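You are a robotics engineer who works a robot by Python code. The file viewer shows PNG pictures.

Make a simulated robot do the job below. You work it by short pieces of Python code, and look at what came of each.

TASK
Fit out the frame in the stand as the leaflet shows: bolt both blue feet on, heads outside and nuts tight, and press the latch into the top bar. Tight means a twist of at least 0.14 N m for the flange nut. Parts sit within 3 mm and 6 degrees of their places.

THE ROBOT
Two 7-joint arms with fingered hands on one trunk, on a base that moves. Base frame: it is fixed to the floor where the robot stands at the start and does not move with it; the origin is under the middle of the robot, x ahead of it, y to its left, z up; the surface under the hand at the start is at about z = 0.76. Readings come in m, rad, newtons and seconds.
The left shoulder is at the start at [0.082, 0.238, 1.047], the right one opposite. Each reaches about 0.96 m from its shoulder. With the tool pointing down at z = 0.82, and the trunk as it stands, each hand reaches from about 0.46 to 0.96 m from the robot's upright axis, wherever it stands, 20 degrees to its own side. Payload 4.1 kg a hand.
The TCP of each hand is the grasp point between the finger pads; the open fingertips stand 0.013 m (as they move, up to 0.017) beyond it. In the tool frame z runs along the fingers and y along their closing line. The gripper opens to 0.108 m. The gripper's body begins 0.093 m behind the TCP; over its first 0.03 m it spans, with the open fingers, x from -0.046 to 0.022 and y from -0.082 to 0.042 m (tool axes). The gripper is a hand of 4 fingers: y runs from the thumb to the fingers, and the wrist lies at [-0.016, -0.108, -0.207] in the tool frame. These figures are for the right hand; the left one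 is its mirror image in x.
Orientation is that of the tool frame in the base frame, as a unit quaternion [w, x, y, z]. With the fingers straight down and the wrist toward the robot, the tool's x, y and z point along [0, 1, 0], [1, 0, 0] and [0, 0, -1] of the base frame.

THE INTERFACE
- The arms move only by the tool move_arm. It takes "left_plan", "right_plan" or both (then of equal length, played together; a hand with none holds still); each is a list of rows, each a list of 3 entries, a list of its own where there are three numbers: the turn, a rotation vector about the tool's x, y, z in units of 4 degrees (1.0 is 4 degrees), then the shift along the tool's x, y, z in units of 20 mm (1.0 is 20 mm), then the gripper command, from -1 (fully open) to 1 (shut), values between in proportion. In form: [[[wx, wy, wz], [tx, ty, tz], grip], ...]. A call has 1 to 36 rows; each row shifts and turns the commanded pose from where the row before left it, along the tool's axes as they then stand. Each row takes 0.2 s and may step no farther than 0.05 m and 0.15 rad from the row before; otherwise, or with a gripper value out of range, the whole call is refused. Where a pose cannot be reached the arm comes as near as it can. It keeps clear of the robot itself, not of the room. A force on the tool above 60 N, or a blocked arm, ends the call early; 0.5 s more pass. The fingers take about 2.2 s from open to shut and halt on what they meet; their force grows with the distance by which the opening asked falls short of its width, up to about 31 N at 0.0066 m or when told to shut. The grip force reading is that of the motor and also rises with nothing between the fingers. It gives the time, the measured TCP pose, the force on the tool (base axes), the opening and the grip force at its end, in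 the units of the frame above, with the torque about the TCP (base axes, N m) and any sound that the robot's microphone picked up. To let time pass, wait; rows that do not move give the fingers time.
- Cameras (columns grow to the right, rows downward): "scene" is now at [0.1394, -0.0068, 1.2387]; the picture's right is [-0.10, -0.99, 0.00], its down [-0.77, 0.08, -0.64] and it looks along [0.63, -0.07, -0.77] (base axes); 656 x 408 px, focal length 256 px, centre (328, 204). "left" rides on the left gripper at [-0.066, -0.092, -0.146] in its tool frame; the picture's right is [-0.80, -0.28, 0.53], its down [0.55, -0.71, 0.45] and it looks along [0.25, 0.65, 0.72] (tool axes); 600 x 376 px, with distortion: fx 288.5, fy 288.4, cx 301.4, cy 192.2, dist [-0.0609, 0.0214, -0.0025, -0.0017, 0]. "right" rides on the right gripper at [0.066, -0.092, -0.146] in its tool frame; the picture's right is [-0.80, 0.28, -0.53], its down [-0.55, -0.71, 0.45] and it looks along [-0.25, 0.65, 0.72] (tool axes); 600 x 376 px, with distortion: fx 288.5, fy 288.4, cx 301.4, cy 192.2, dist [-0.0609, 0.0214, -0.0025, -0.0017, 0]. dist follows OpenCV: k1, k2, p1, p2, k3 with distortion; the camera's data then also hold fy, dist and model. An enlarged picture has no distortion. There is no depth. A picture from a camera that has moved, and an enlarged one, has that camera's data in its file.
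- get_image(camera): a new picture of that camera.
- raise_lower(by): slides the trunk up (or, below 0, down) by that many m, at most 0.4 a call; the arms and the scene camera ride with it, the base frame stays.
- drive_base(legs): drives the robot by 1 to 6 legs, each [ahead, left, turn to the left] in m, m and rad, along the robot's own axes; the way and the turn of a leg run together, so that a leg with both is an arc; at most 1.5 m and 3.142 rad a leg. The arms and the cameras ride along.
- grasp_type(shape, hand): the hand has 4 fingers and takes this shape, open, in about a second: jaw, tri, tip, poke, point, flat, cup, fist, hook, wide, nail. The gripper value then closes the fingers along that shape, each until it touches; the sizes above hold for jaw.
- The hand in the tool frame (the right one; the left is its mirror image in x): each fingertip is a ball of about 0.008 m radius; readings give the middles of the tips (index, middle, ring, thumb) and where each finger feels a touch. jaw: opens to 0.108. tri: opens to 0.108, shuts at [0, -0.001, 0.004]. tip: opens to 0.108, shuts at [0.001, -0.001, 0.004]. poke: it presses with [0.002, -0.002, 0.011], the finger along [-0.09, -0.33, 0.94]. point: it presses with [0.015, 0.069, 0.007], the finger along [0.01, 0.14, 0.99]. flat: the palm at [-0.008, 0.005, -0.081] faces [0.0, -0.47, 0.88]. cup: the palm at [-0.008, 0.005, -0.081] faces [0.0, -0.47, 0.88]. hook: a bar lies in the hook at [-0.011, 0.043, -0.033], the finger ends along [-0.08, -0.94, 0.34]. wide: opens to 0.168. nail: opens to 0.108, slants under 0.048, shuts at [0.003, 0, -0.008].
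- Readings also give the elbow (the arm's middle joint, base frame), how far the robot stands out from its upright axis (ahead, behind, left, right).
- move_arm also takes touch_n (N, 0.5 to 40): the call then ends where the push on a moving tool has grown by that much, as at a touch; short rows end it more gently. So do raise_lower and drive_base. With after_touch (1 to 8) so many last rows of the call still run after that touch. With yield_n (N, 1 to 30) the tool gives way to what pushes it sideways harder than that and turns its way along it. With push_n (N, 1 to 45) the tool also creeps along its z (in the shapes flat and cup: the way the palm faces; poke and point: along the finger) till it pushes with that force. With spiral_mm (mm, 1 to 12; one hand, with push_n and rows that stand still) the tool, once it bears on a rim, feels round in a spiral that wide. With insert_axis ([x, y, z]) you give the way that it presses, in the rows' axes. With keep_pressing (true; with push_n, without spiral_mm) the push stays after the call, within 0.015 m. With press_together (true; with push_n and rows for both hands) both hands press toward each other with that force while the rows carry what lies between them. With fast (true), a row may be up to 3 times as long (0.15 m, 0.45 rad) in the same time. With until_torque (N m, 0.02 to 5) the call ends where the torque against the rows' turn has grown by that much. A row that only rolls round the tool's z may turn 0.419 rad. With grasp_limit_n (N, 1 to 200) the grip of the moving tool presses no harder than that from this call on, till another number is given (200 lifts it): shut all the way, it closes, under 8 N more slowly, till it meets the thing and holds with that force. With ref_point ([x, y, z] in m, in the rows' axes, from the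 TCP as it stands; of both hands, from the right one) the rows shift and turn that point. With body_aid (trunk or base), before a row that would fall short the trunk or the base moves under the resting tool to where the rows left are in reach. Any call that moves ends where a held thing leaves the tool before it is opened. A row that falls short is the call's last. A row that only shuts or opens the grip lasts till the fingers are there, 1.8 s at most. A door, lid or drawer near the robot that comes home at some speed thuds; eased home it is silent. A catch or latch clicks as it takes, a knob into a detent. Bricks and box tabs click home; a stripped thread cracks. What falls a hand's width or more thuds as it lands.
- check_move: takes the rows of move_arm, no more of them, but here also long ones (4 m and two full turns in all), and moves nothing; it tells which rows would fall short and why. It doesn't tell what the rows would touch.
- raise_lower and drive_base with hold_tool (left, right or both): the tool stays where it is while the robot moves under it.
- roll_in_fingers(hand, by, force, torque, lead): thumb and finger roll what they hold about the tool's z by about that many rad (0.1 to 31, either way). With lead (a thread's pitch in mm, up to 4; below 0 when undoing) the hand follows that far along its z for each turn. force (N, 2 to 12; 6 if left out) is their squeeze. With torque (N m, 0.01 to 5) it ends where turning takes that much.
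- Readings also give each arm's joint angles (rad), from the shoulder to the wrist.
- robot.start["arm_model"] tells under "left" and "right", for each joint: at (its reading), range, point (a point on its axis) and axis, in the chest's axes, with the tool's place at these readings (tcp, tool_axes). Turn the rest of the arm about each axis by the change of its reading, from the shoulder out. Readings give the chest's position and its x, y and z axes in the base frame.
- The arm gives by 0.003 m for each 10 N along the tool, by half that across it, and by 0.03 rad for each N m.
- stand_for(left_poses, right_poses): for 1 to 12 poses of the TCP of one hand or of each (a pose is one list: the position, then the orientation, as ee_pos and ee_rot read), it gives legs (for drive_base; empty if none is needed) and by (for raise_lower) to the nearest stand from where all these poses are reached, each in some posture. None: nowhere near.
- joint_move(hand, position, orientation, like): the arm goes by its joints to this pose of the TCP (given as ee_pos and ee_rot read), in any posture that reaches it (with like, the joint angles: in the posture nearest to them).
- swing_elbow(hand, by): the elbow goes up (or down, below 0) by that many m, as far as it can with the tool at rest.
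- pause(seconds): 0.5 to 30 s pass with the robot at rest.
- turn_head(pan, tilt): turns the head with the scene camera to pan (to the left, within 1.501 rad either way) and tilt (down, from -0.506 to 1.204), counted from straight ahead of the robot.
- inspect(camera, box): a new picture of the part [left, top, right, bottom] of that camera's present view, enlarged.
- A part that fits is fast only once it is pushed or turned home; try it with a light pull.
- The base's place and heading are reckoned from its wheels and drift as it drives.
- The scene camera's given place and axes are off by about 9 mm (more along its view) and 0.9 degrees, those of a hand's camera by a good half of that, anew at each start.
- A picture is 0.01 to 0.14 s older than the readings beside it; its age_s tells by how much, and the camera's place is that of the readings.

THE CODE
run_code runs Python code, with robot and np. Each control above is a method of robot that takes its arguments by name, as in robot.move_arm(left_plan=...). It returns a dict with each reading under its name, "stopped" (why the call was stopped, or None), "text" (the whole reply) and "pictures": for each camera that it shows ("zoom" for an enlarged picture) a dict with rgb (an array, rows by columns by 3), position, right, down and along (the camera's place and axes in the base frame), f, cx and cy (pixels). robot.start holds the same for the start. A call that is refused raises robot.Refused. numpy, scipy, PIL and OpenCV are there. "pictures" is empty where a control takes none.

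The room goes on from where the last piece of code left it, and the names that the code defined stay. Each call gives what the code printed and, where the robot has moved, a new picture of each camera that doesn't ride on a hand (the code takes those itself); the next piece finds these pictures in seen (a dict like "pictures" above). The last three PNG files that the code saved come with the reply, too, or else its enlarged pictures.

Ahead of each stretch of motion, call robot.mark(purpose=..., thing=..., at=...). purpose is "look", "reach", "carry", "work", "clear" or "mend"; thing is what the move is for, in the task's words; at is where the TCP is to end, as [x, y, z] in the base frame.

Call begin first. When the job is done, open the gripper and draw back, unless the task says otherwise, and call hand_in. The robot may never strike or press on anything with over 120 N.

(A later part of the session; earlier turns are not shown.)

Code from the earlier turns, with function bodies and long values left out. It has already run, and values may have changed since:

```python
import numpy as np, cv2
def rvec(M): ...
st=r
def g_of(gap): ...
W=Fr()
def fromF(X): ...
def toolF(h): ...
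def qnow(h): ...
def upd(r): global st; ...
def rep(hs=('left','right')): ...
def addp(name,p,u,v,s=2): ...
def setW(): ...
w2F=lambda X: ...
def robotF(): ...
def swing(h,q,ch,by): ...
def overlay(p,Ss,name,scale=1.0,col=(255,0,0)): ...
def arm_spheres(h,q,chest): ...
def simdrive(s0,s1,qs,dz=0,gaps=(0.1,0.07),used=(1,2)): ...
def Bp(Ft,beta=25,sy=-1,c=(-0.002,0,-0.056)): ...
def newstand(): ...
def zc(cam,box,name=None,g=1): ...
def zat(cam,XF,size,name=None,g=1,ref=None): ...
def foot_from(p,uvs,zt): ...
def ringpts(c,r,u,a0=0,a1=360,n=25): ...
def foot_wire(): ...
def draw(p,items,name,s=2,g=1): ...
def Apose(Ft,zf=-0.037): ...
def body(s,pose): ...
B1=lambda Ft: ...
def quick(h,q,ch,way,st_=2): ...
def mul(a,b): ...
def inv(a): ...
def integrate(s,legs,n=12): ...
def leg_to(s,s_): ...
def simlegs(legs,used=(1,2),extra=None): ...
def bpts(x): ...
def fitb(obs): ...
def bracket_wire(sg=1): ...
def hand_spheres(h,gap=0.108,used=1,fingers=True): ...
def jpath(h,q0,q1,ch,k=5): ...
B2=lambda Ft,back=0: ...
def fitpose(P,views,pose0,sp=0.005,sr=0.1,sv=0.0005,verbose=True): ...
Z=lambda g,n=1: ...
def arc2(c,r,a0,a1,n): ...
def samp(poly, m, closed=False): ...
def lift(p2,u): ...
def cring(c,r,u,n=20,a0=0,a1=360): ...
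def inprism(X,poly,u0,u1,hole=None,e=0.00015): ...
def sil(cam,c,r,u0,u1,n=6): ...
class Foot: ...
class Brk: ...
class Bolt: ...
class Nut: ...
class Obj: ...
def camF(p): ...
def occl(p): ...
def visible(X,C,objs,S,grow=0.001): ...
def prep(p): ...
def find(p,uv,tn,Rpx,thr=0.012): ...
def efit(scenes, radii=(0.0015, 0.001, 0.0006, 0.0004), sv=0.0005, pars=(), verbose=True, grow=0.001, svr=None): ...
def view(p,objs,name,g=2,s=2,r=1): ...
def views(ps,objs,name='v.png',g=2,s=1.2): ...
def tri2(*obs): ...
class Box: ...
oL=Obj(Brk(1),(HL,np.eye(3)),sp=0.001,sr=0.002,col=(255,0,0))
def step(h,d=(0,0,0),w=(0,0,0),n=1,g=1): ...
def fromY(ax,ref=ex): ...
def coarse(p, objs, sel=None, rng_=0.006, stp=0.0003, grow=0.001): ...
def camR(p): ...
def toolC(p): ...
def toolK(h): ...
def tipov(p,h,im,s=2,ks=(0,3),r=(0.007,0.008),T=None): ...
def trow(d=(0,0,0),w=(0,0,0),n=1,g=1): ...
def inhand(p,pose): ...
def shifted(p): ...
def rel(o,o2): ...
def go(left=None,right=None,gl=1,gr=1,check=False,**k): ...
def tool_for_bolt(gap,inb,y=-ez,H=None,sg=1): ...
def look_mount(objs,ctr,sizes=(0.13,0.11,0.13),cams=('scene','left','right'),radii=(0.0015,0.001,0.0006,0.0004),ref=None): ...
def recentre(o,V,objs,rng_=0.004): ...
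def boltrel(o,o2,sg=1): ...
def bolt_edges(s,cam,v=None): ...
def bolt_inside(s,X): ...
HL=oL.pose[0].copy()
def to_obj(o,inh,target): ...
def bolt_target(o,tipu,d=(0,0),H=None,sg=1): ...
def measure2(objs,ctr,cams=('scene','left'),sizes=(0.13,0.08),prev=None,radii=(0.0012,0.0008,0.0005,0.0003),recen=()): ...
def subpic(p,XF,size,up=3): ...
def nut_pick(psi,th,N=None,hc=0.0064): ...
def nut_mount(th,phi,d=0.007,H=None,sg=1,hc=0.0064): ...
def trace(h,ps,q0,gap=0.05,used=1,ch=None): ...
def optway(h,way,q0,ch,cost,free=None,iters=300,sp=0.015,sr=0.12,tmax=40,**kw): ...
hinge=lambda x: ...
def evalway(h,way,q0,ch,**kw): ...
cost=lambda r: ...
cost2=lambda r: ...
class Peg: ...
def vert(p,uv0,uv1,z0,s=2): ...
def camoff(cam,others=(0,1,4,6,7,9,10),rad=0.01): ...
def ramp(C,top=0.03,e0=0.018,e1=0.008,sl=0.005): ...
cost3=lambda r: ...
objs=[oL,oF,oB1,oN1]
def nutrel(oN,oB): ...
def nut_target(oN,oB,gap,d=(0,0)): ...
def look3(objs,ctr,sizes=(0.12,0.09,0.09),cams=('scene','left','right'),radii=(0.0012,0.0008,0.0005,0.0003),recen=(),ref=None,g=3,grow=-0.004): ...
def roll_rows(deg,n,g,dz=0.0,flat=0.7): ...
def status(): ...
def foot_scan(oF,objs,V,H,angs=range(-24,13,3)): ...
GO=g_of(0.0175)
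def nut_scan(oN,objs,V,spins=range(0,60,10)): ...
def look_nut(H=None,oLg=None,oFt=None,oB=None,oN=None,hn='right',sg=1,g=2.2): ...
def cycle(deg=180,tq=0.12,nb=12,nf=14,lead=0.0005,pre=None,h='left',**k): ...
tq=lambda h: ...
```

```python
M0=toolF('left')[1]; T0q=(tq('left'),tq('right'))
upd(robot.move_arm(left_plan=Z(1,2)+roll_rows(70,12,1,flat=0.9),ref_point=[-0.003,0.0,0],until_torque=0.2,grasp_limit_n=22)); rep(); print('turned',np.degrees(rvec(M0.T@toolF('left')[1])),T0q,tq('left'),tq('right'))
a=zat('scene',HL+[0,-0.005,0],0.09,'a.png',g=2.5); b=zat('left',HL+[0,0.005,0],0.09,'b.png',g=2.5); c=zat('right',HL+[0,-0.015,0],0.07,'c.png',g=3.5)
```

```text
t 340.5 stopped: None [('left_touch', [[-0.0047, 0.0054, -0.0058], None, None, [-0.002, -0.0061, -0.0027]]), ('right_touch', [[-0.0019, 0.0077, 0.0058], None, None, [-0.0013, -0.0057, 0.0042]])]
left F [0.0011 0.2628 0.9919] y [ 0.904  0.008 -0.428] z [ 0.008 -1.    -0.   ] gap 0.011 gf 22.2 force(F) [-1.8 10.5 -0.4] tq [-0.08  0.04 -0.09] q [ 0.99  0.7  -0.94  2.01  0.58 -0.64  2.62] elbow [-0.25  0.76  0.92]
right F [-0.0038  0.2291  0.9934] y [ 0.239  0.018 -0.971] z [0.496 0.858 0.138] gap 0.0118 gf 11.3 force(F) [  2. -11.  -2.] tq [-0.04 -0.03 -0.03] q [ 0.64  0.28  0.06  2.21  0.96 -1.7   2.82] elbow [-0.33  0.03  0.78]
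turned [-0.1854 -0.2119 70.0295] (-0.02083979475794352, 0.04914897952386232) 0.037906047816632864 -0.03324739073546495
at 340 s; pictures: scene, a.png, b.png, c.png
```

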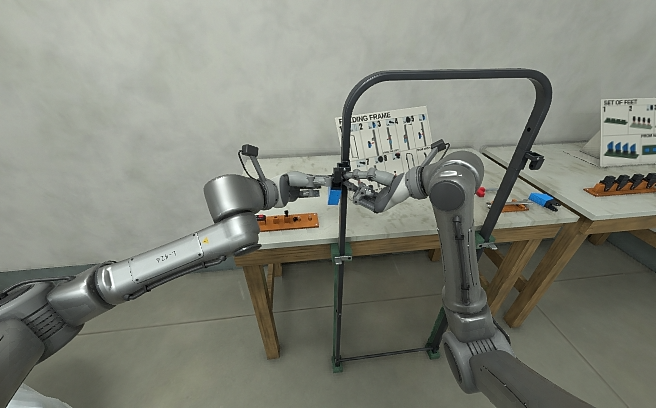

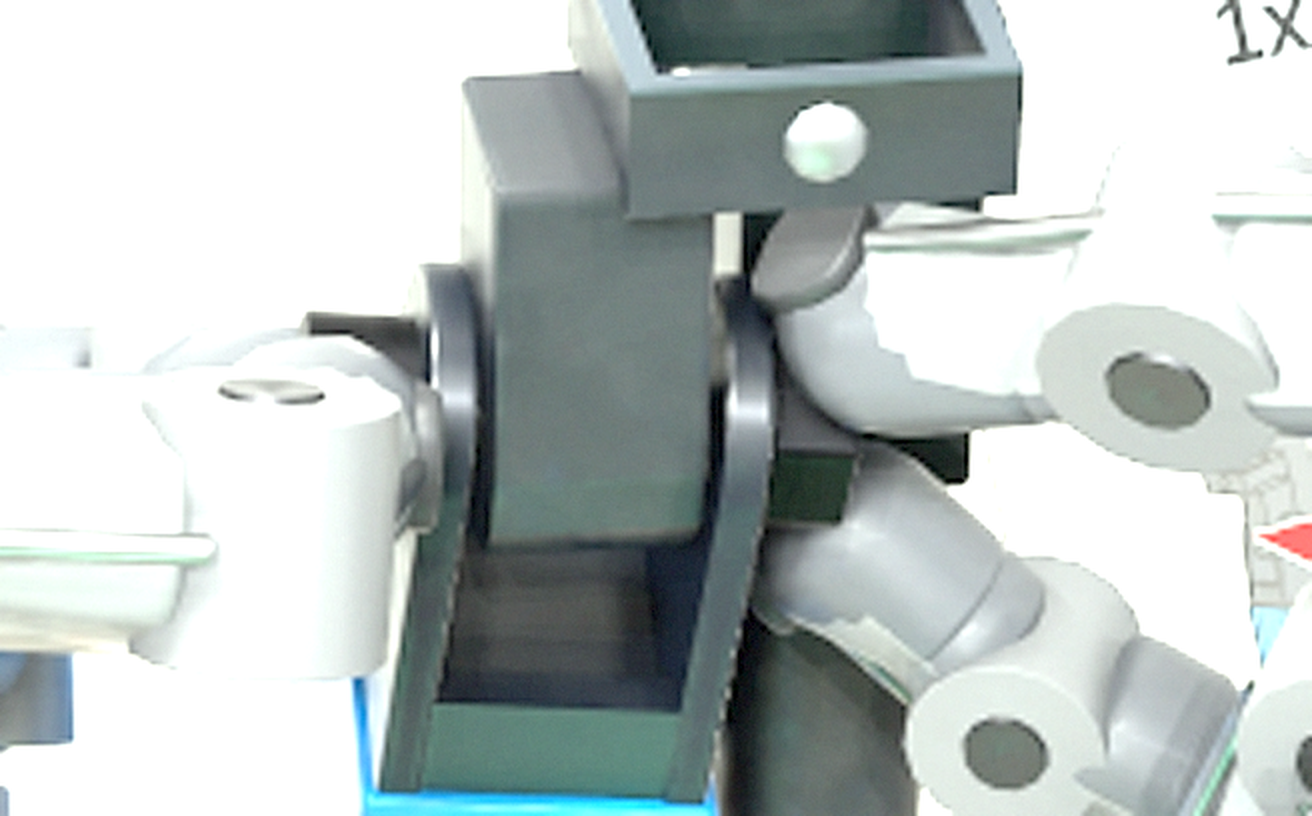

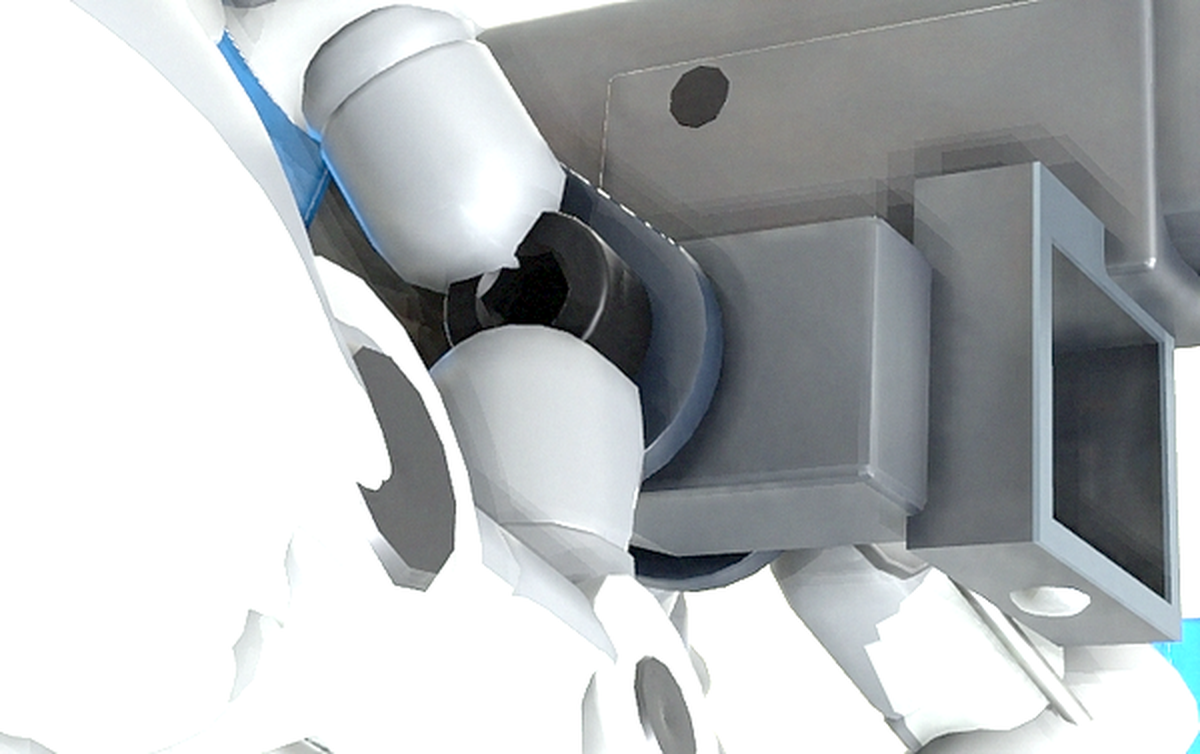

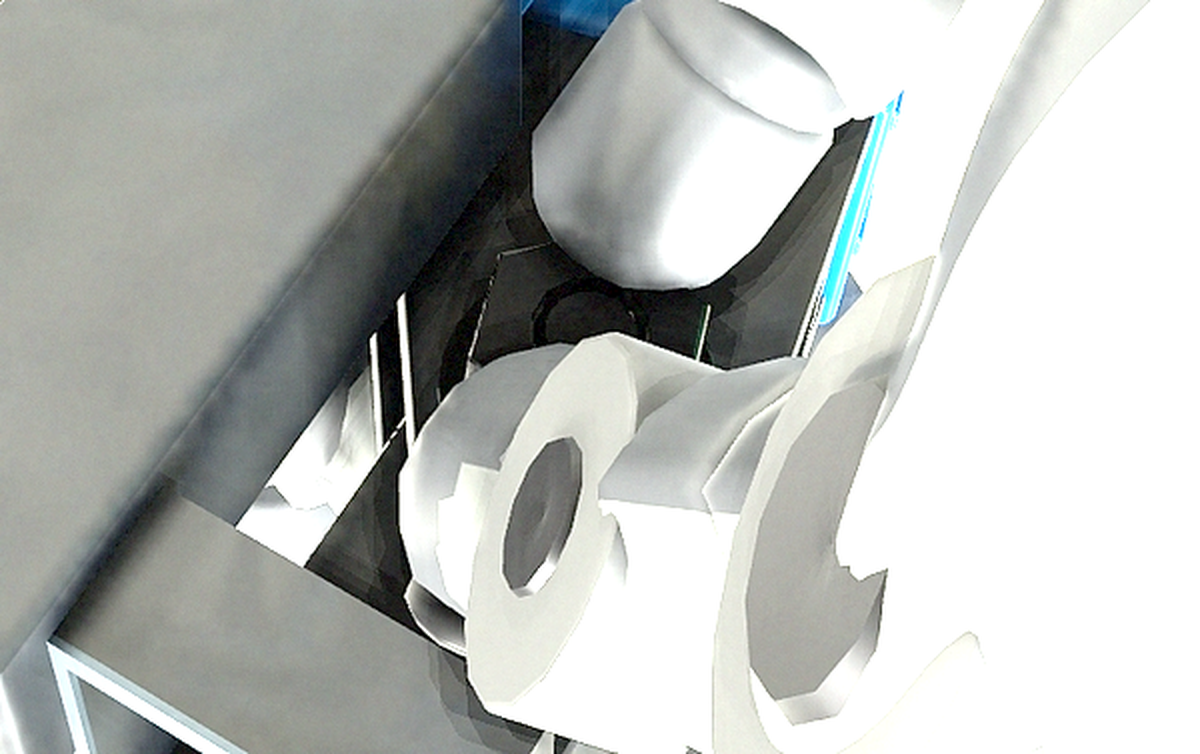

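```python
M0=toolF('left')[1]
upd(robot.move_arm(left_plan=roll_rows(40,8,1,flat=0.9),right_plan=None,ref_point=[-0.003,0.0,0],until_torque=0.16) if False else robot.move_arm(left_plan=roll_rows(40,8,1,flat=0.9),ref_point=[-0.003,0.0,0],until_torque=0.16)); rep(); print('turned',np.degrees(rvec(M0.T@toolF('left')[1])),tq('left'),tq('right'))
a=zat('scene',HL+[0,-0.005,-0.01],0.14,'a.png',g=2.5); b=zat('left',HL+[0,0.005,-0.02],0.18,'b.png',g=2.5); c=zat('right',HL+[0,-0.015,0],0.07,'c.png',g=3.5)
```

```text
t 342.6 stopped: None [('left_touch', [[-0.0039, 0.0044, -0.0074], None, None, [-0.0017, -0.0086, -0.0023]]), ('right_touch', [[-0.0002, 0.0076, 0.0064], None, None, [-0.0003, -0.0056, 0.004]])]
left F [0.0022 0.2645 0.994 ] y [0.968 0.003 0.25 ] z [ 0.003 -1.     0.002] gap 0.0117 gf 22.1 force(F) [-2.8  9.7 -0.9] tq [ 0.    0.06 -0.14] q [ 0.77  0.52 -0.81  1.82 -0.02 -0.23  2.29] elbow [-0.29  0.72  0.83]
right F [-0.0033  0.2293  0.9934] y [ 0.237  0.017 -0.971] z [0.499 0.856 0.137] gap 0.0128 gf 10.9 force(F) [  3.6 -11.   -2.6] tq [-0.04 -0.08 -0.07] q [ 0.64  0.27  0.06  2.21  0.96 -1.7   2.82] elbow [-0.33  0.03  0.78]
turned [ 0.3397 -0.0888 39.8252] 0.06320264415789913 -0.08404243891584265
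at 343 s; pictures: scene, a.png, b.png, c.png
```

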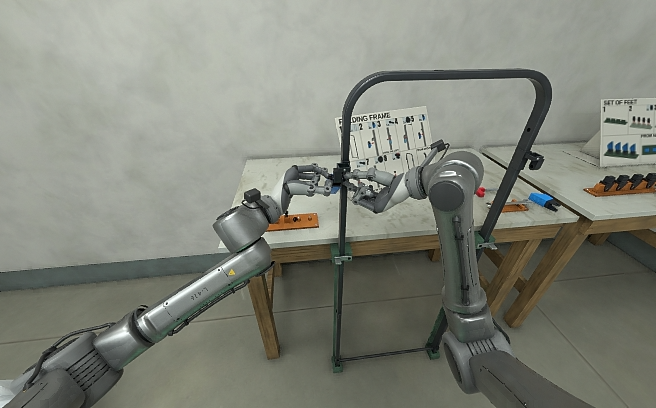

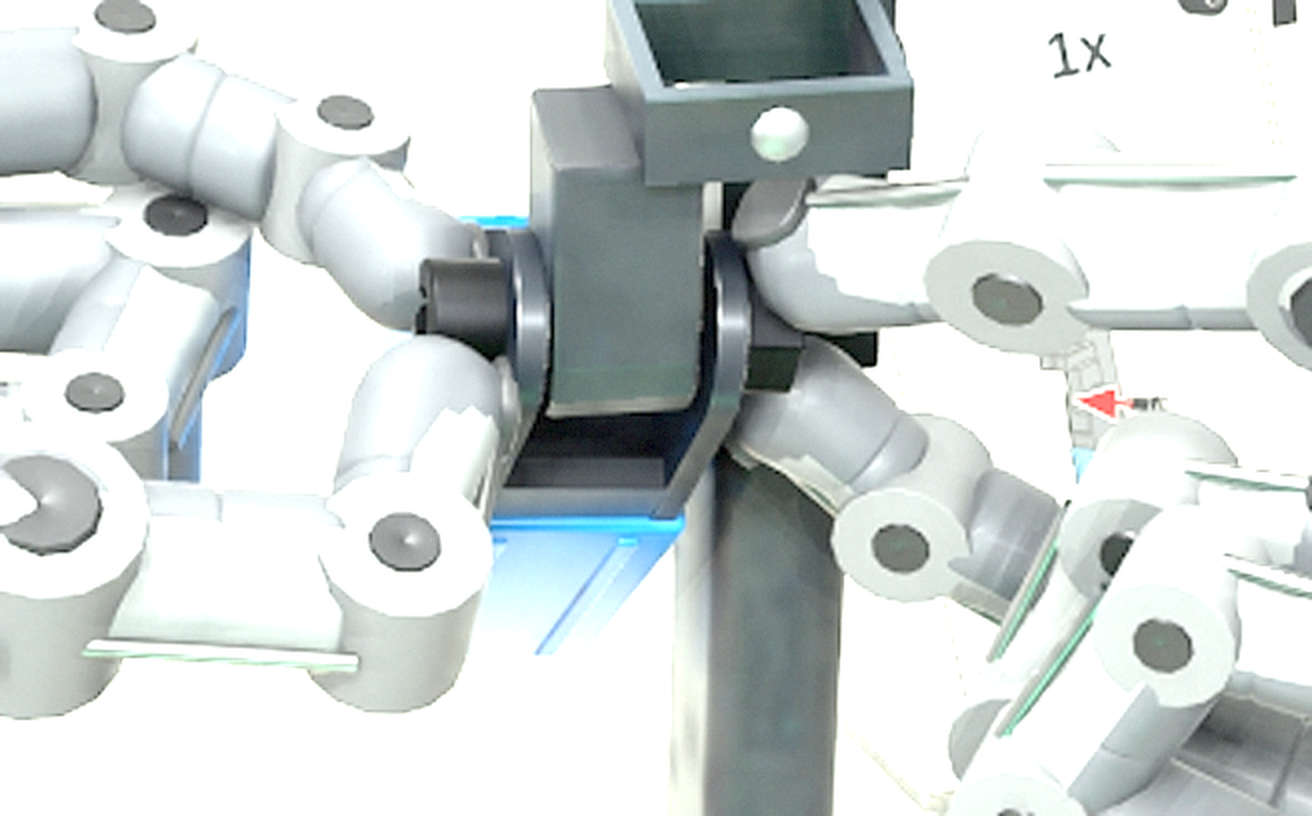

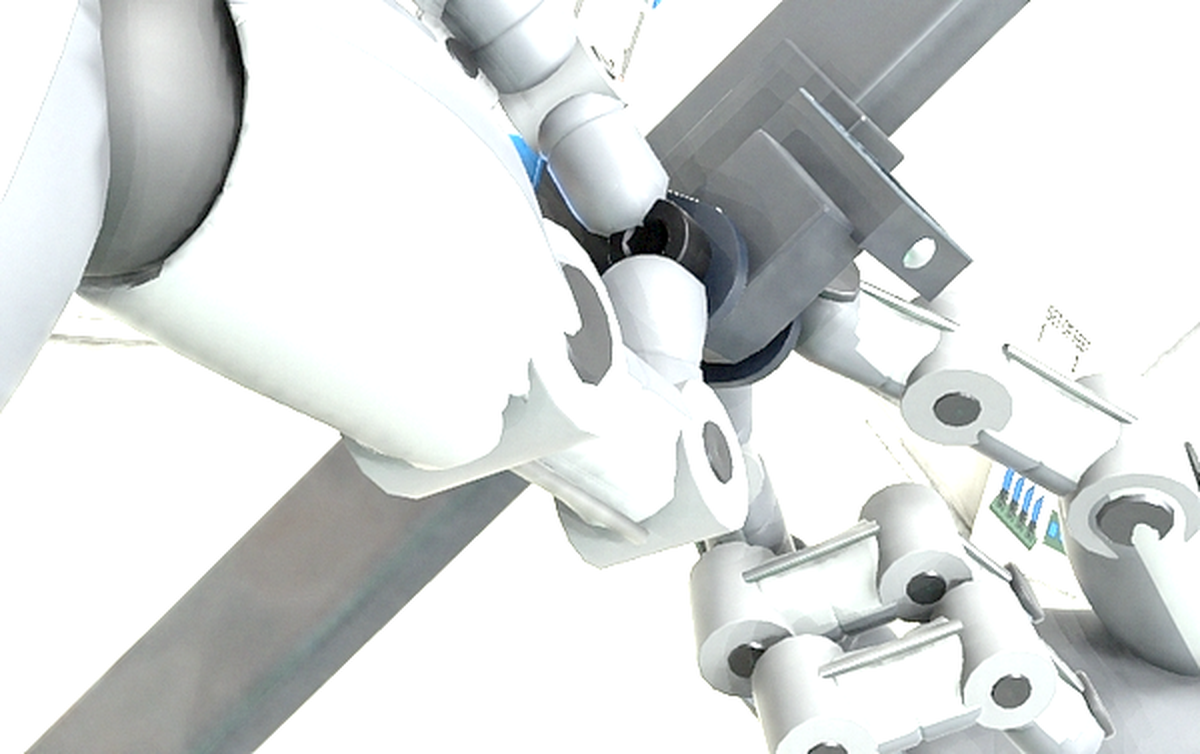

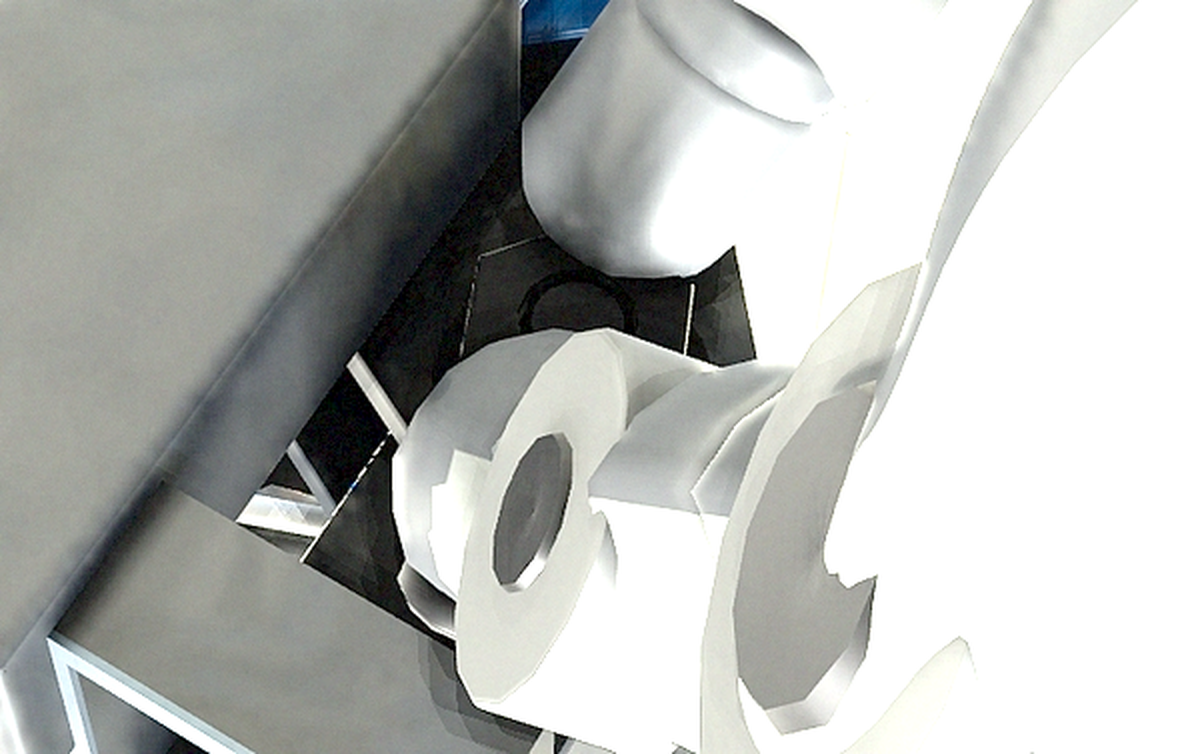

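```python
robot.mark(purpose='mend',thing='left foot',at=fromF(toolF('left')[0]).tolist())
g=g_of(0.013)
upd(robot.move_arm(right_plan=step('right',[0,-0.005,0],n=2)+step('right',[0,-0.004,-0.0012],n=2,g=g),left_plan=step('left',[-0.0015,0.004,0],n=4),grasp_limit_n=7)); rep()
upd(robot.move_arm(left_plan=roll_rows(-62,7,1),ref_point=[-0.003,0.0,0])); rep()
a=zat('scene',HL+[0,-0.005,-0.01],0.14,'a.png',g=2.5); b=zat('left',HL+[0,0.005,-0.02],0.18,'b.png',g=2.5); c=zat('right',HL+[0,-0.015,0],0.07,'c.png',g=3.5)
```

```text
t 343.9 stopped: None [('left_touch', [[-0.0051, 0.0053, -0.0065], None, None, [-0.0036, -0.0086, -0.0011]]), ('right_touch', [None, None, None, [-0.0022, -0.0072, 0.0085]])]
left F [0.0002 0.2643 0.9943] y [0.968 0.006 0.253] z [ 0.006 -1.     0.001] gap 0.0101 gf 7.8 force(F) [-0.   2.9 -0.6] tq [-0.   -0.02 -0.06] q [ 0.76  0.52 -0.81  1.82 -0.02 -0.23  2.29] elbow [-0.29  0.72  0.82]
right F [-0.0022  0.2255  0.9923] y [ 0.237  0.021 -0.971] z [0.493 0.859 0.139] gap 0.0115 gf 0.0 force(F) [-0.6 -1.5  0.1] tq [-0.02  0.02  0.  ] q [ 0.64  0.28  0.07  2.2   0.98 -1.7   2.81] elbow [-0.33  0.03  0.78]
t 345.8 stopped: None [('left_touch', [[-0.0027, 0.0044, -0.005], None, None, [-0.0023, -0.0067, -0.0019]]), ('right_touch', [None, None, None, [-0.002, -0.0068, 0.0082]])]
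left F [-0.002   0.2649  0.9945] y [ 0.676  0.007 -0.737] z [ 0.011 -1.    -0.   ] gap 0.0076 gf 6.9 force(F) [ 0.7  1.6 -0.2] tq [-0.01 -0.01  0.  ] q [ 1.13  0.78 -0.98  2.02  0.99 -0.72  2.75] elbow [-0.24  0.77  0.98]
right F [-0.0021  0.2257  0.9923] y [ 0.237  0.021 -0.971] z [0.493 0.859 0.139] gap 0.0114 gf 0.0 force(F) [-0.2 -1.4  0.7] tq [0.03 0.02 0.04] q [ 0.64  0.28  0.07  2.2   0.98 -1.7   2.8 ] elbow [-0.33  0.03  0.78]
at 346 s; pictures: scene, a.png, b.png, c.png
```

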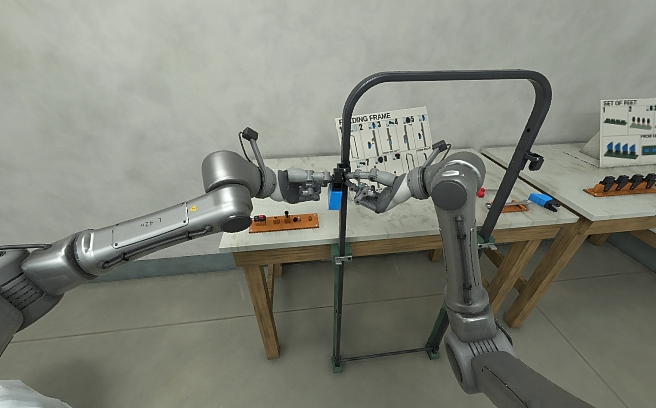

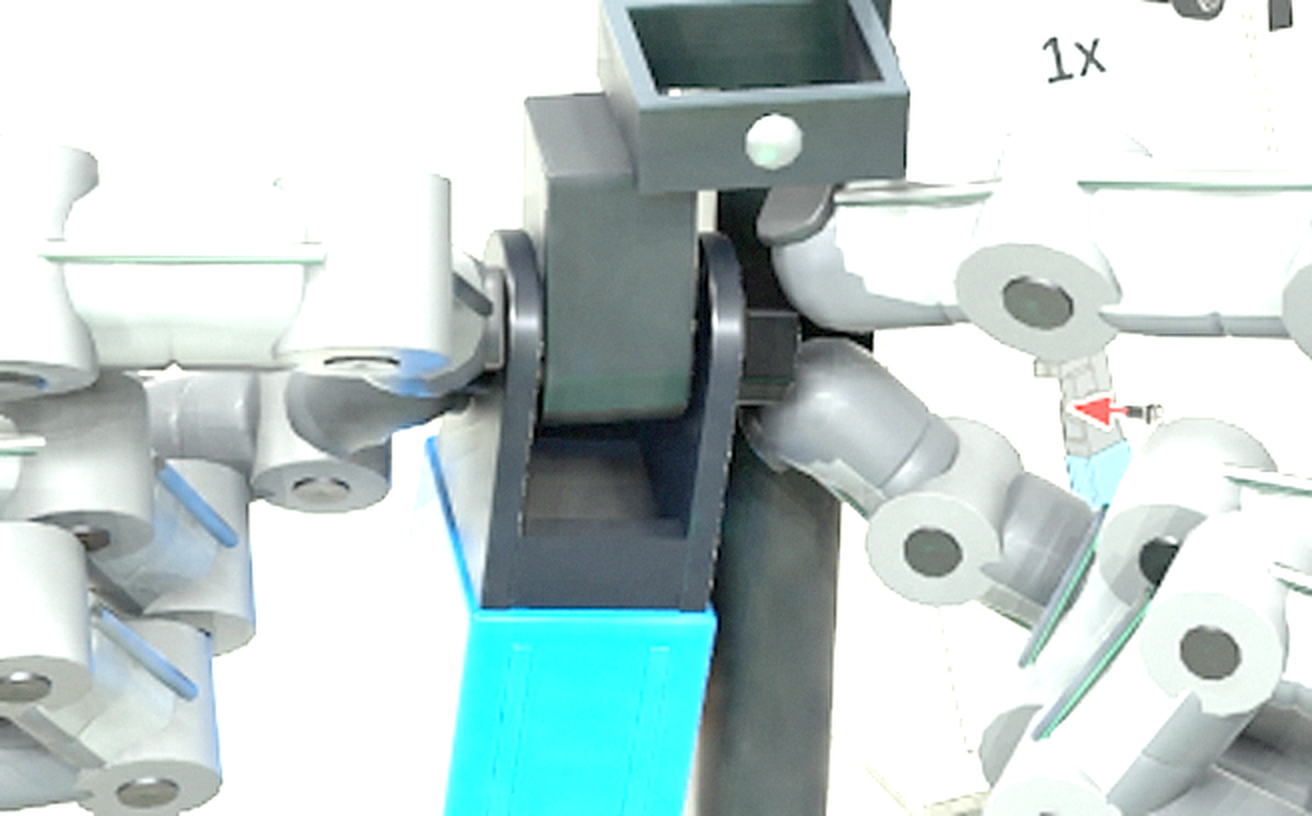

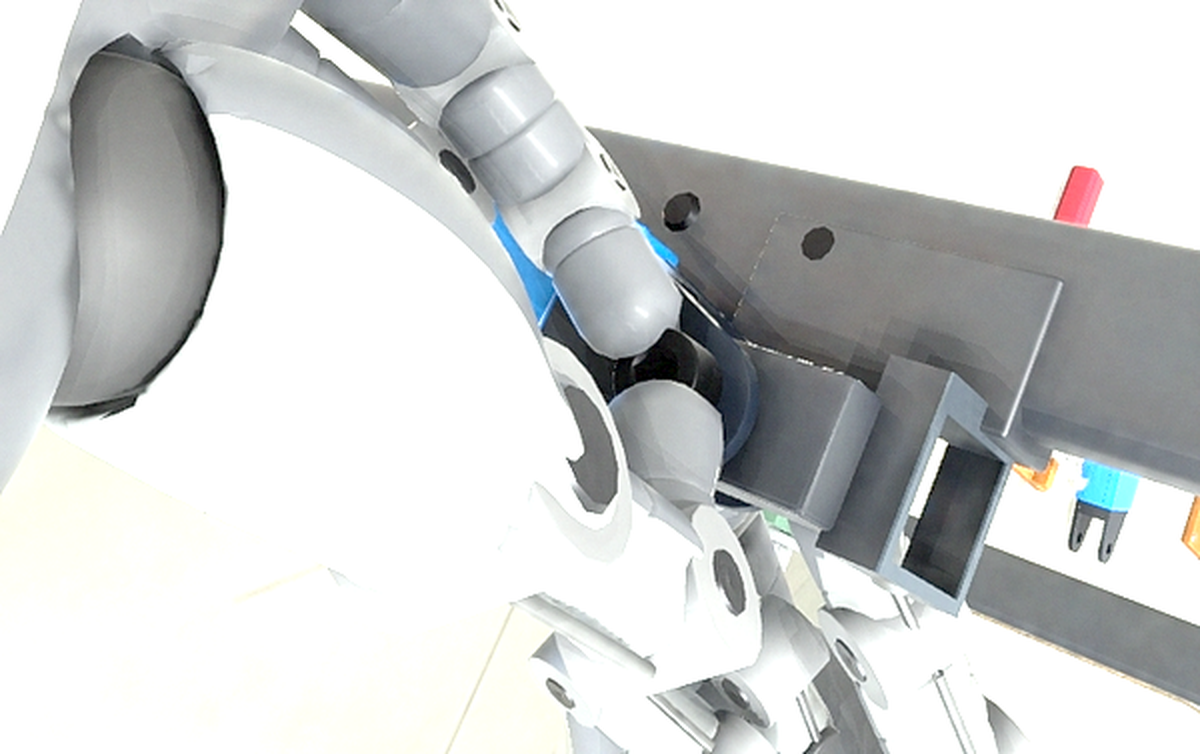

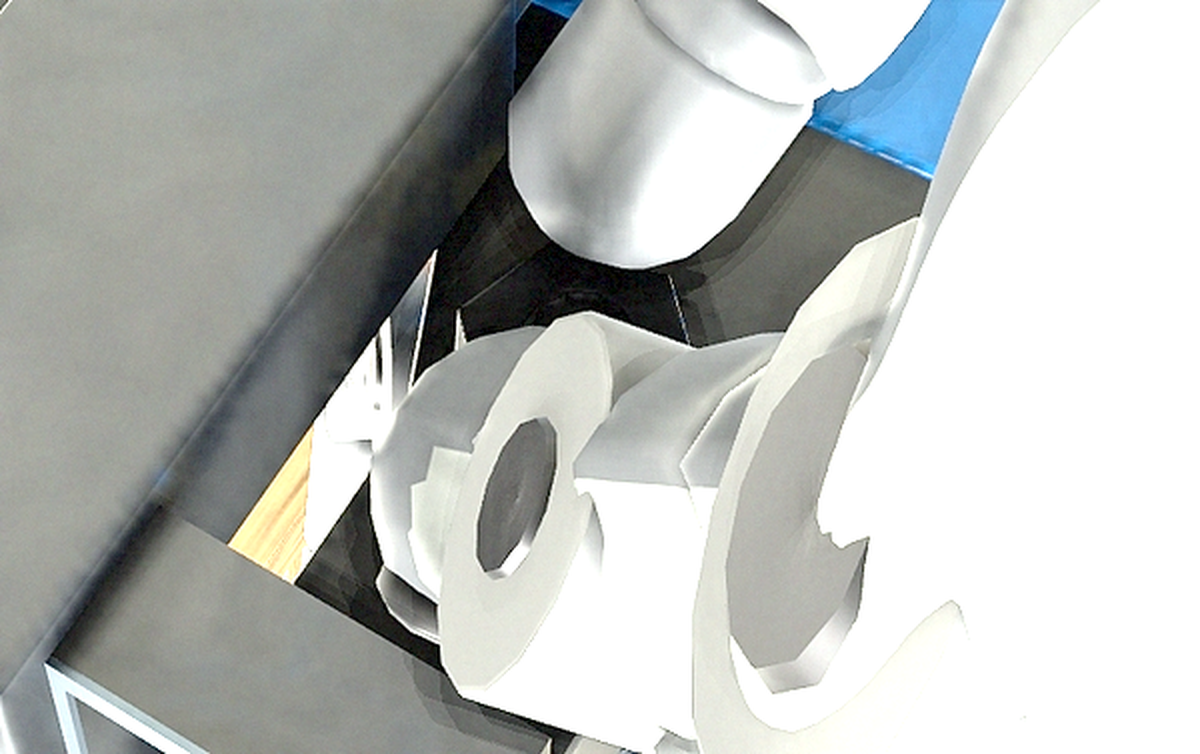

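```python
robot.mark(purpose='work',thing='left bolt and flange nut',at=fromF(toolF('right')[0]+[0,0.004,0]).tolist())
upd(robot.move_arm(left_plan=Z(GO,1)+step('left',[0,0.003,0],g=GO)+roll_rows(-77,7,GO),ref_point=[-0.003,0.0,0])); rep(['left'])
a=zat('scene',HL+[0,-0.005,-0.01],0.14,'a.png',g=2.5)
upd(robot.move_arm(right_plan=step('right',[0,0.0095,0],n=4,g=g_of(0.013)))); rep(['right'])
upd(robot.move_arm(right_plan=Z(1,3),grasp_limit_n=28)); rep(['right'])
a=zat('scene',HL+[0,-0.005,0],0.09,'b.png',g=2.5); c=zat('right',HL+[0,-0.015,0],0.07,'c.png',g=3.5)
```

```text
t 349.0 stopped: None [('left_touch', [[-0.0065, 0.0126, 0.0003], None, None, None]), ('right_touch', [None, None, None, [-0.0026, -0.0076, 0.0086]])]
left F [-0.0026  0.267   1.0003] y [-0.566 -0.004 -0.824] z [ 0.009 -1.    -0.002] gap 0.0169 gf 0.0 force(F) [0.  0.3 0.4] tq [-0.01  0.01  0.02] q [ 1.32  0.65 -0.82  1.45  2.24 -1.29  2.92] elbow [-0.2   0.71  1.03]
t 352.3 stopped: None [('left_touch', [[-0.0055, 0.0124, -0.0005], None, None, None]), ('right_touch', [[-0.0028, 0.0092, 0.0101], None, None, [-0.0002, -0.0119, 0.004]])]
right F [-0.0036  0.23    0.9913] y [ 0.238  0.022 -0.971] z [0.499 0.855 0.141] gap 0.0133 gf 0.1 force(F) [  0.7 -11.    0.2] tq [-0.   -0.03 -0.03] q [ 0.64  0.27  0.06  2.21  0.96 -1.7   2.81] elbow [-0.33  0.03  0.78]
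t 353.1 stopped: None [('left_touch', [[-0.0064, 0.013, 0.0006], None, None, None]), ('right_touch', [[-0.0037, 0.0094, 0.0088], None, None, [-0.0003, -0.0085, 0.0058]])]
right F [-0.0037  0.23    0.9913] y [ 0.236  0.021 -0.971] z [0.498 0.856 0.139] gap 0.0122 gf 4.8 force(F) [ -0.3 -12.6   0.4] tq [-0.03 -0.03 -0.04] q [ 0.64  0.27  0.06  2.21  0.96 -1.7   2.81] elbow [-0.32  0.04  0.78]
at 353 s; pictures: scene, a.png, b.png, c.png
```

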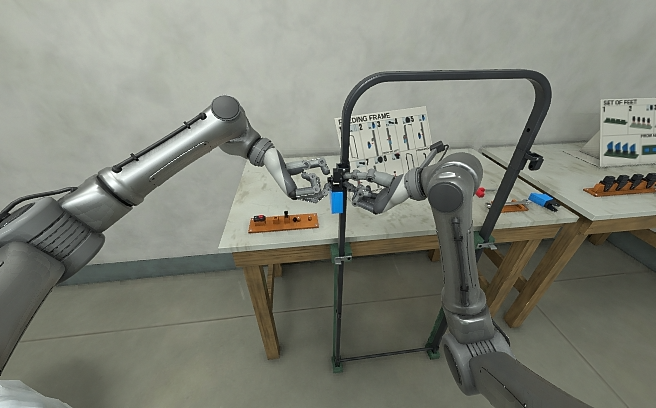

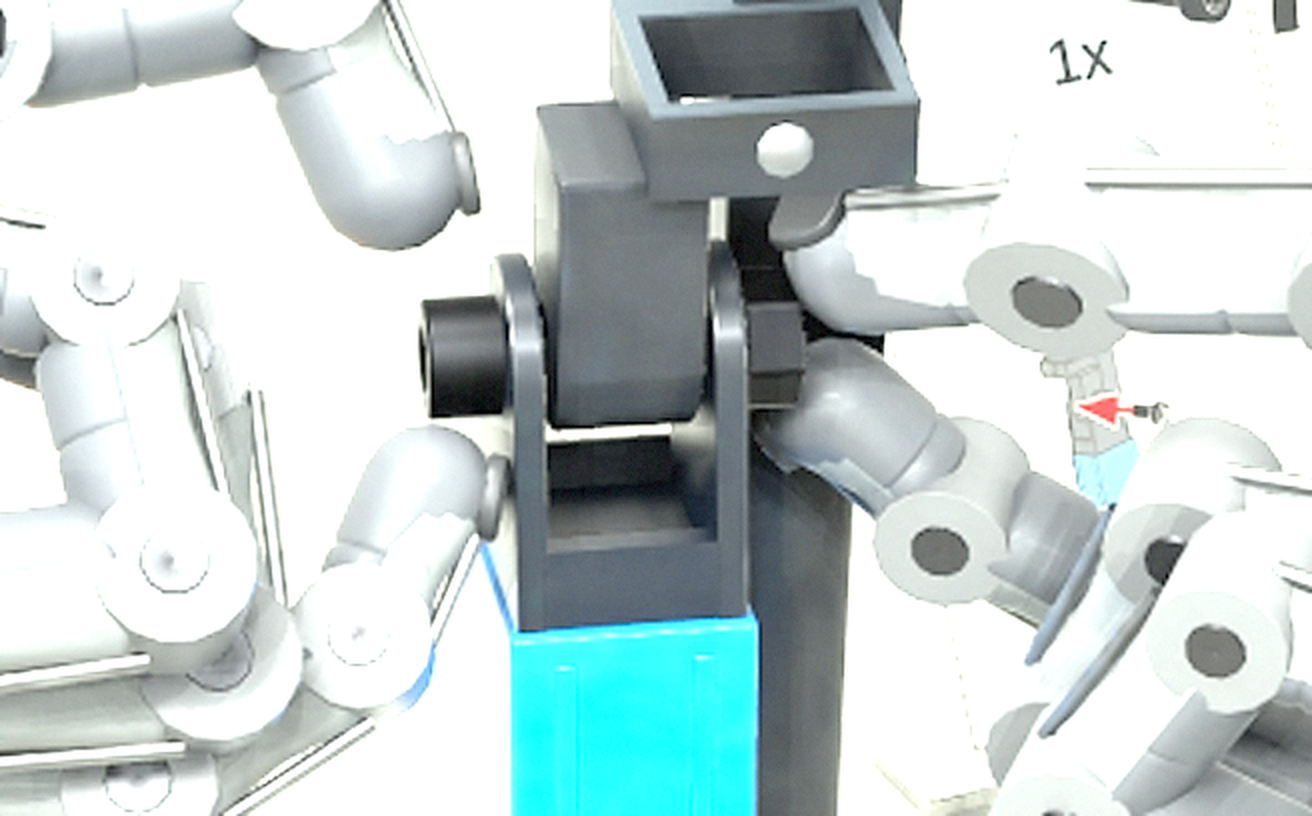

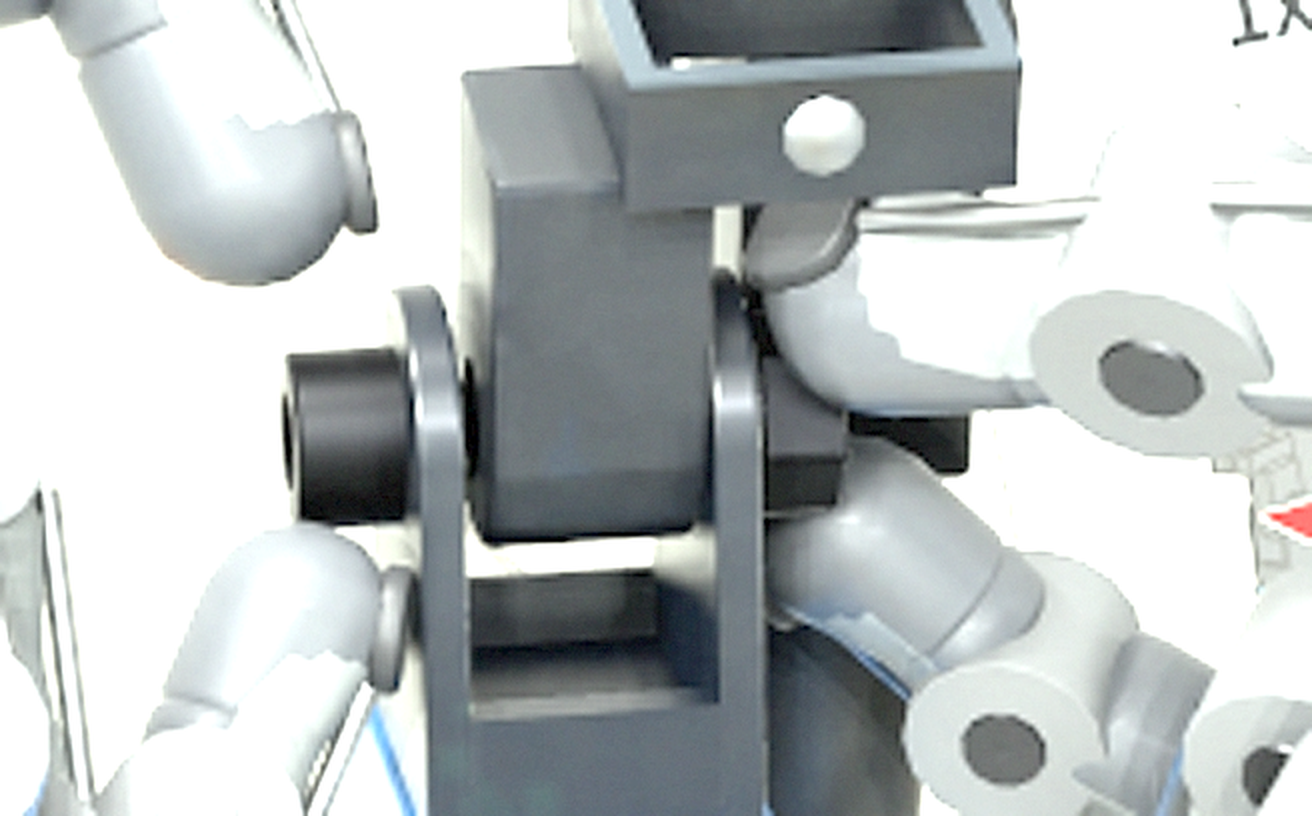

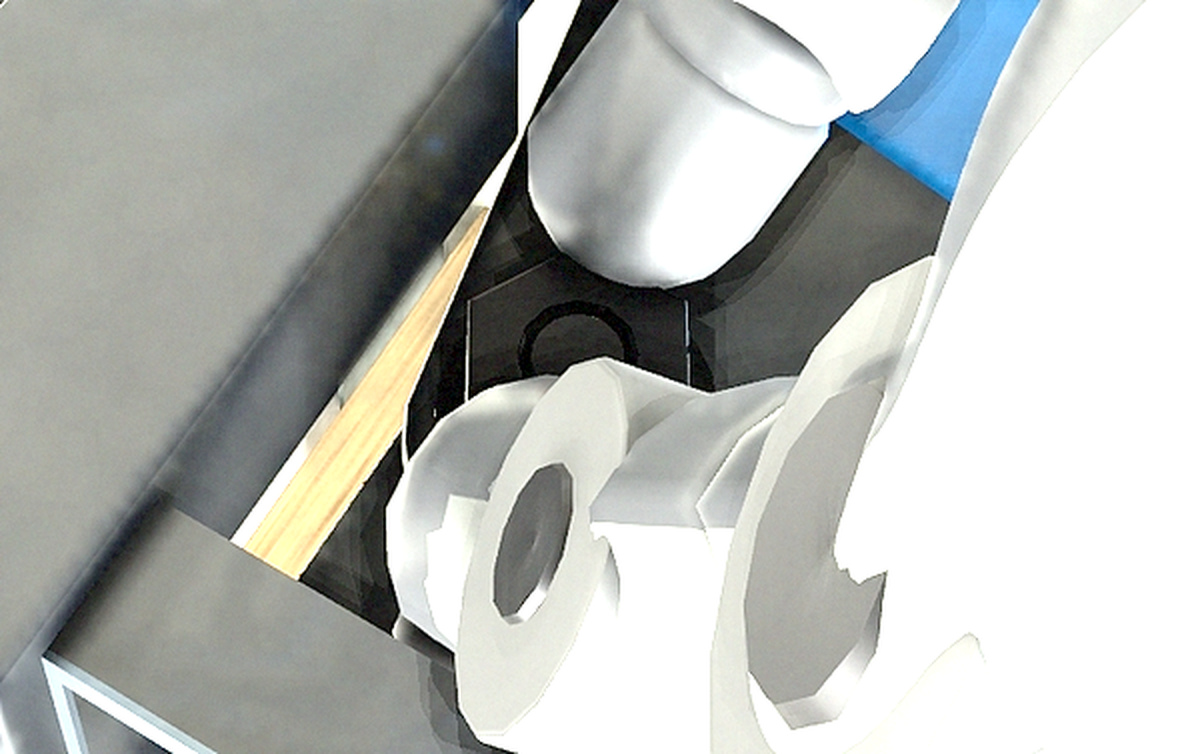

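```python
def look_head(H=None,hb='left',sg=1,name='a.png'):
    H=HL if H is None else H; oLg,oFt,oB,oN=objs; oN.fit=False
    V=[zat('scene',H+[0,0.005*sg,0],0.09),zat(hb,H+[0,0.012*sg,0],0.12),zat('scene',H+[0,0,-0.03],0.22),zat(hb,H+[0,0,-0.03],0.22)]
    for p in V[:2]: p['sv']=0.001 if p['cam']=='scene' else 0.002; p['dv0'],sc=coarse(p,objs,[oLg],rng_=0.005)
    for p,q in zip(V[2:],V): p['dv0']=q['dv0']; p['sv']=q['sv']
    oFt.pose=(oLg.pose[0]+[0,0.0008*sg,-0.0015],np.eye(3)); foot_scan(oFt,objs,V[2:],H,angs=range(-20,17,2))
    oB.pose=(oLg.pose[0]+[0,0.013*sg,-0.001],np.diag([1,sg,sg*1.0])); recentre(oB,V[:2],objs,0.003); efit([(V,objs)],grow=-0.004,verbose=False); oN.fit=True; views(V,objs,name,g=2.5,s=1.1)
    ih=inhand(V[1],oB.pose)[0]; print('foot',rel(oFt,oLg),'head',((oB.pose[0]-oLg.pose[0])*1000).round(2),'in hand',(ih*1000).round(1)); return V,ih
oL.pose=(HL+[0,0.0005,0.0003],oL.pose[1]); V,ih=look_head()
```

```text
foot (array([-0.95,  0.92, -0.61]), array([-0.89,  7.06, -0.01])) head [-0.16 13.25 -1.31] in hand [-4.2  2.4  0.4]
at 353 s; pictures: a.png
```

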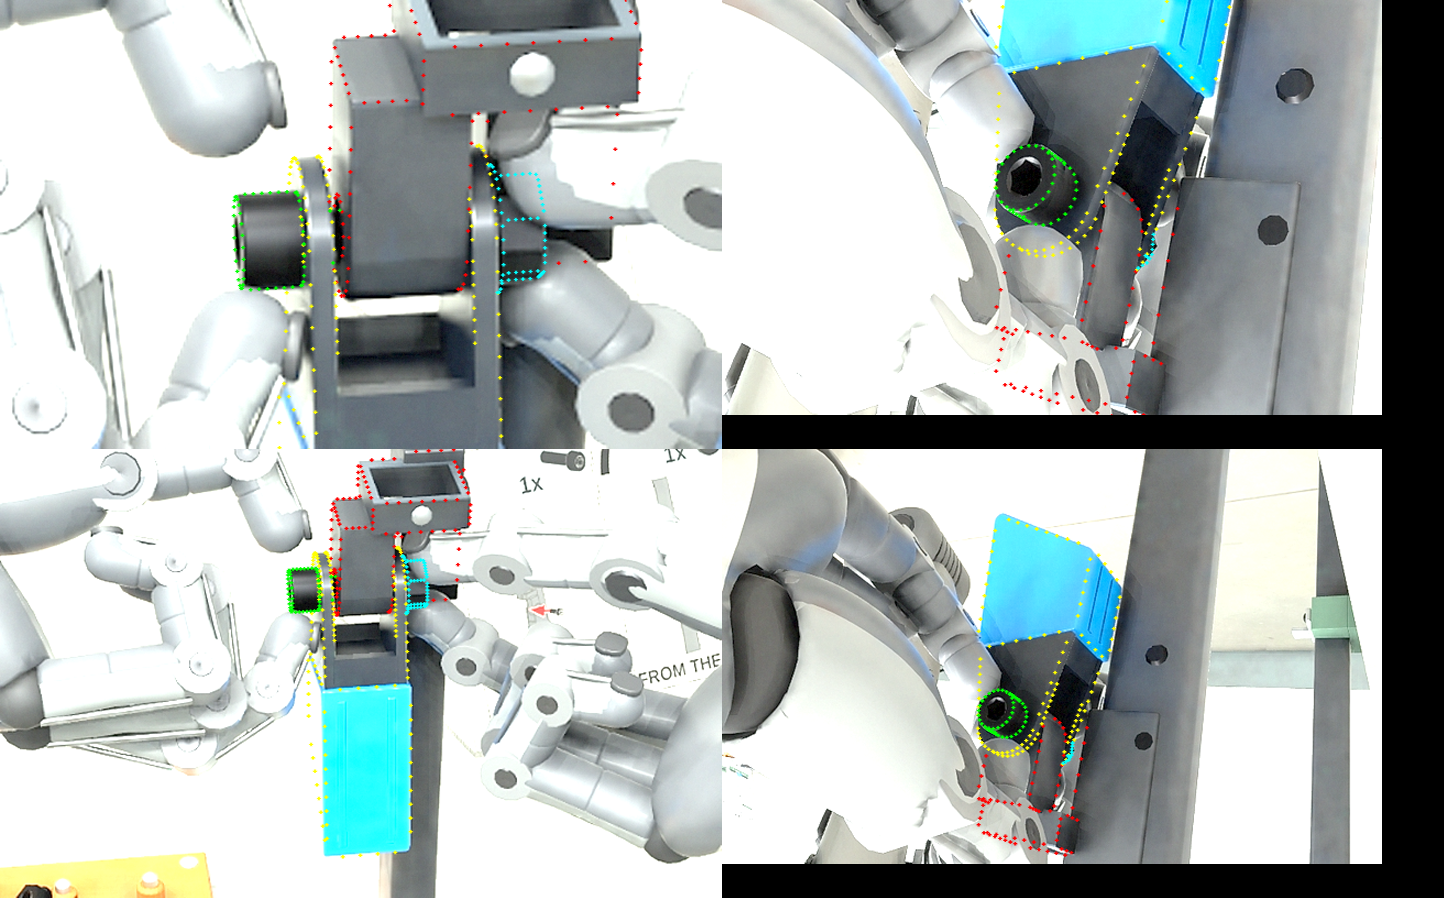

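```python
upd(robot.move_arm(left_plan=step('left',[0.0004,0.0005,-0.0025],n=2,g=g_of(0.014))+Z(1,1)+step('left',[0,-0.002,0]),right_plan=step('right',[0,0.006,0],n=3)+Z(1,1),grasp_limit_n=9)); rep()
RP=np.array([-0.0024,0.0,0]); M0=toolF('left')[1]
upd(robot.move_arm(left_plan=roll_rows(60,8,1,0.001,flat=0.9),ref_point=RP.tolist(),until_torque=0.2,grasp_limit_n=16)); rep(); print('turned',np.degrees(rvec(M0.T@toolF('left')[1])),tq('left'),tq('right'))
a=zat('scene',HL+[0,-0.005,-0.01],0.14,'a.png',g=2.5); b=zat('left',HL+[0,0.005,0],0.09,'b.png',g=2.5); c=zat('right',HL+[0,-0.015,0],0.07,'c.png',g=3.5)
```

```text
t 354.3 stopped: None [('left_touch', [[-0.0051, 0.0058, -0.0061], None, None, [-0.001, -0.0058, -0.0092]]), ('right_touch', [[-0.0028, 0.0081, 0.0092], None, None, [0.0018, -0.0107, 0.0041]])]
left F [-0.0017  0.2662  0.9955] y [-0.567  0.    -0.824] z [ 0.008 -1.    -0.006] gap 0.0123 gf 9.5 force(F) [-1.7  5.1  1. ] tq [ 0.04  0.   -0.01] q [ 1.32  0.65 -0.82  1.45  2.24 -1.29  2.92] elbow [-0.2   0.71  1.03]
right F [-0.0033  0.2303  0.9898] y [ 0.237  0.015 -0.971] z [0.504 0.853 0.137] gap 0.0148 gf 4.9 force(F) [  1.8 -19.2  -0.9] tq [-0.13 -0.03 -0.1 ] q [ 0.64  0.27  0.05  2.21  0.94 -1.7   2.82] elbow [-0.33  0.04  0.77]
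t 356.4 stopped: None [('left_touch', [[-0.0027, 0.0054, -0.0025], None, None, [-0.0012, -0.0076, -0.0048]]), ('right_touch', [[-0.0026, 0.0075, 0.0082], None, None, [0.0015, -0.0102, 0.0048]])]
left F [-0.0022  0.2665  0.9932] y [ 0.429  0.01  -0.903] z [ 0.006 -1.    -0.008] gap 0.01 gf 16.1 force(F) [-0.9  6.1  1.9] tq [0.05 0.   0.04] q [ 1.24  0.82 -0.99  1.96  1.38 -0.77  2.75] elbow [-0.23  0.77  1.02]
right F [-0.0037  0.2306  0.9894] y [ 0.237  0.017 -0.971] z [0.504 0.852 0.138] gap 0.0128 gf 5.6 force(F) [  1.1 -17.8   0.1] tq [-0.11 -0.05 -0.1 ] q [ 0.64  0.27  0.05  2.21  0.95 -1.7   2.82] elbow [-0.32  0.03  0.77]
turned [-0.1034  0.1281 59.9445] 0.004456801583322744 -0.052922521223116484
at 356 s; pictures: scene, a.png, b.png, c.png
```

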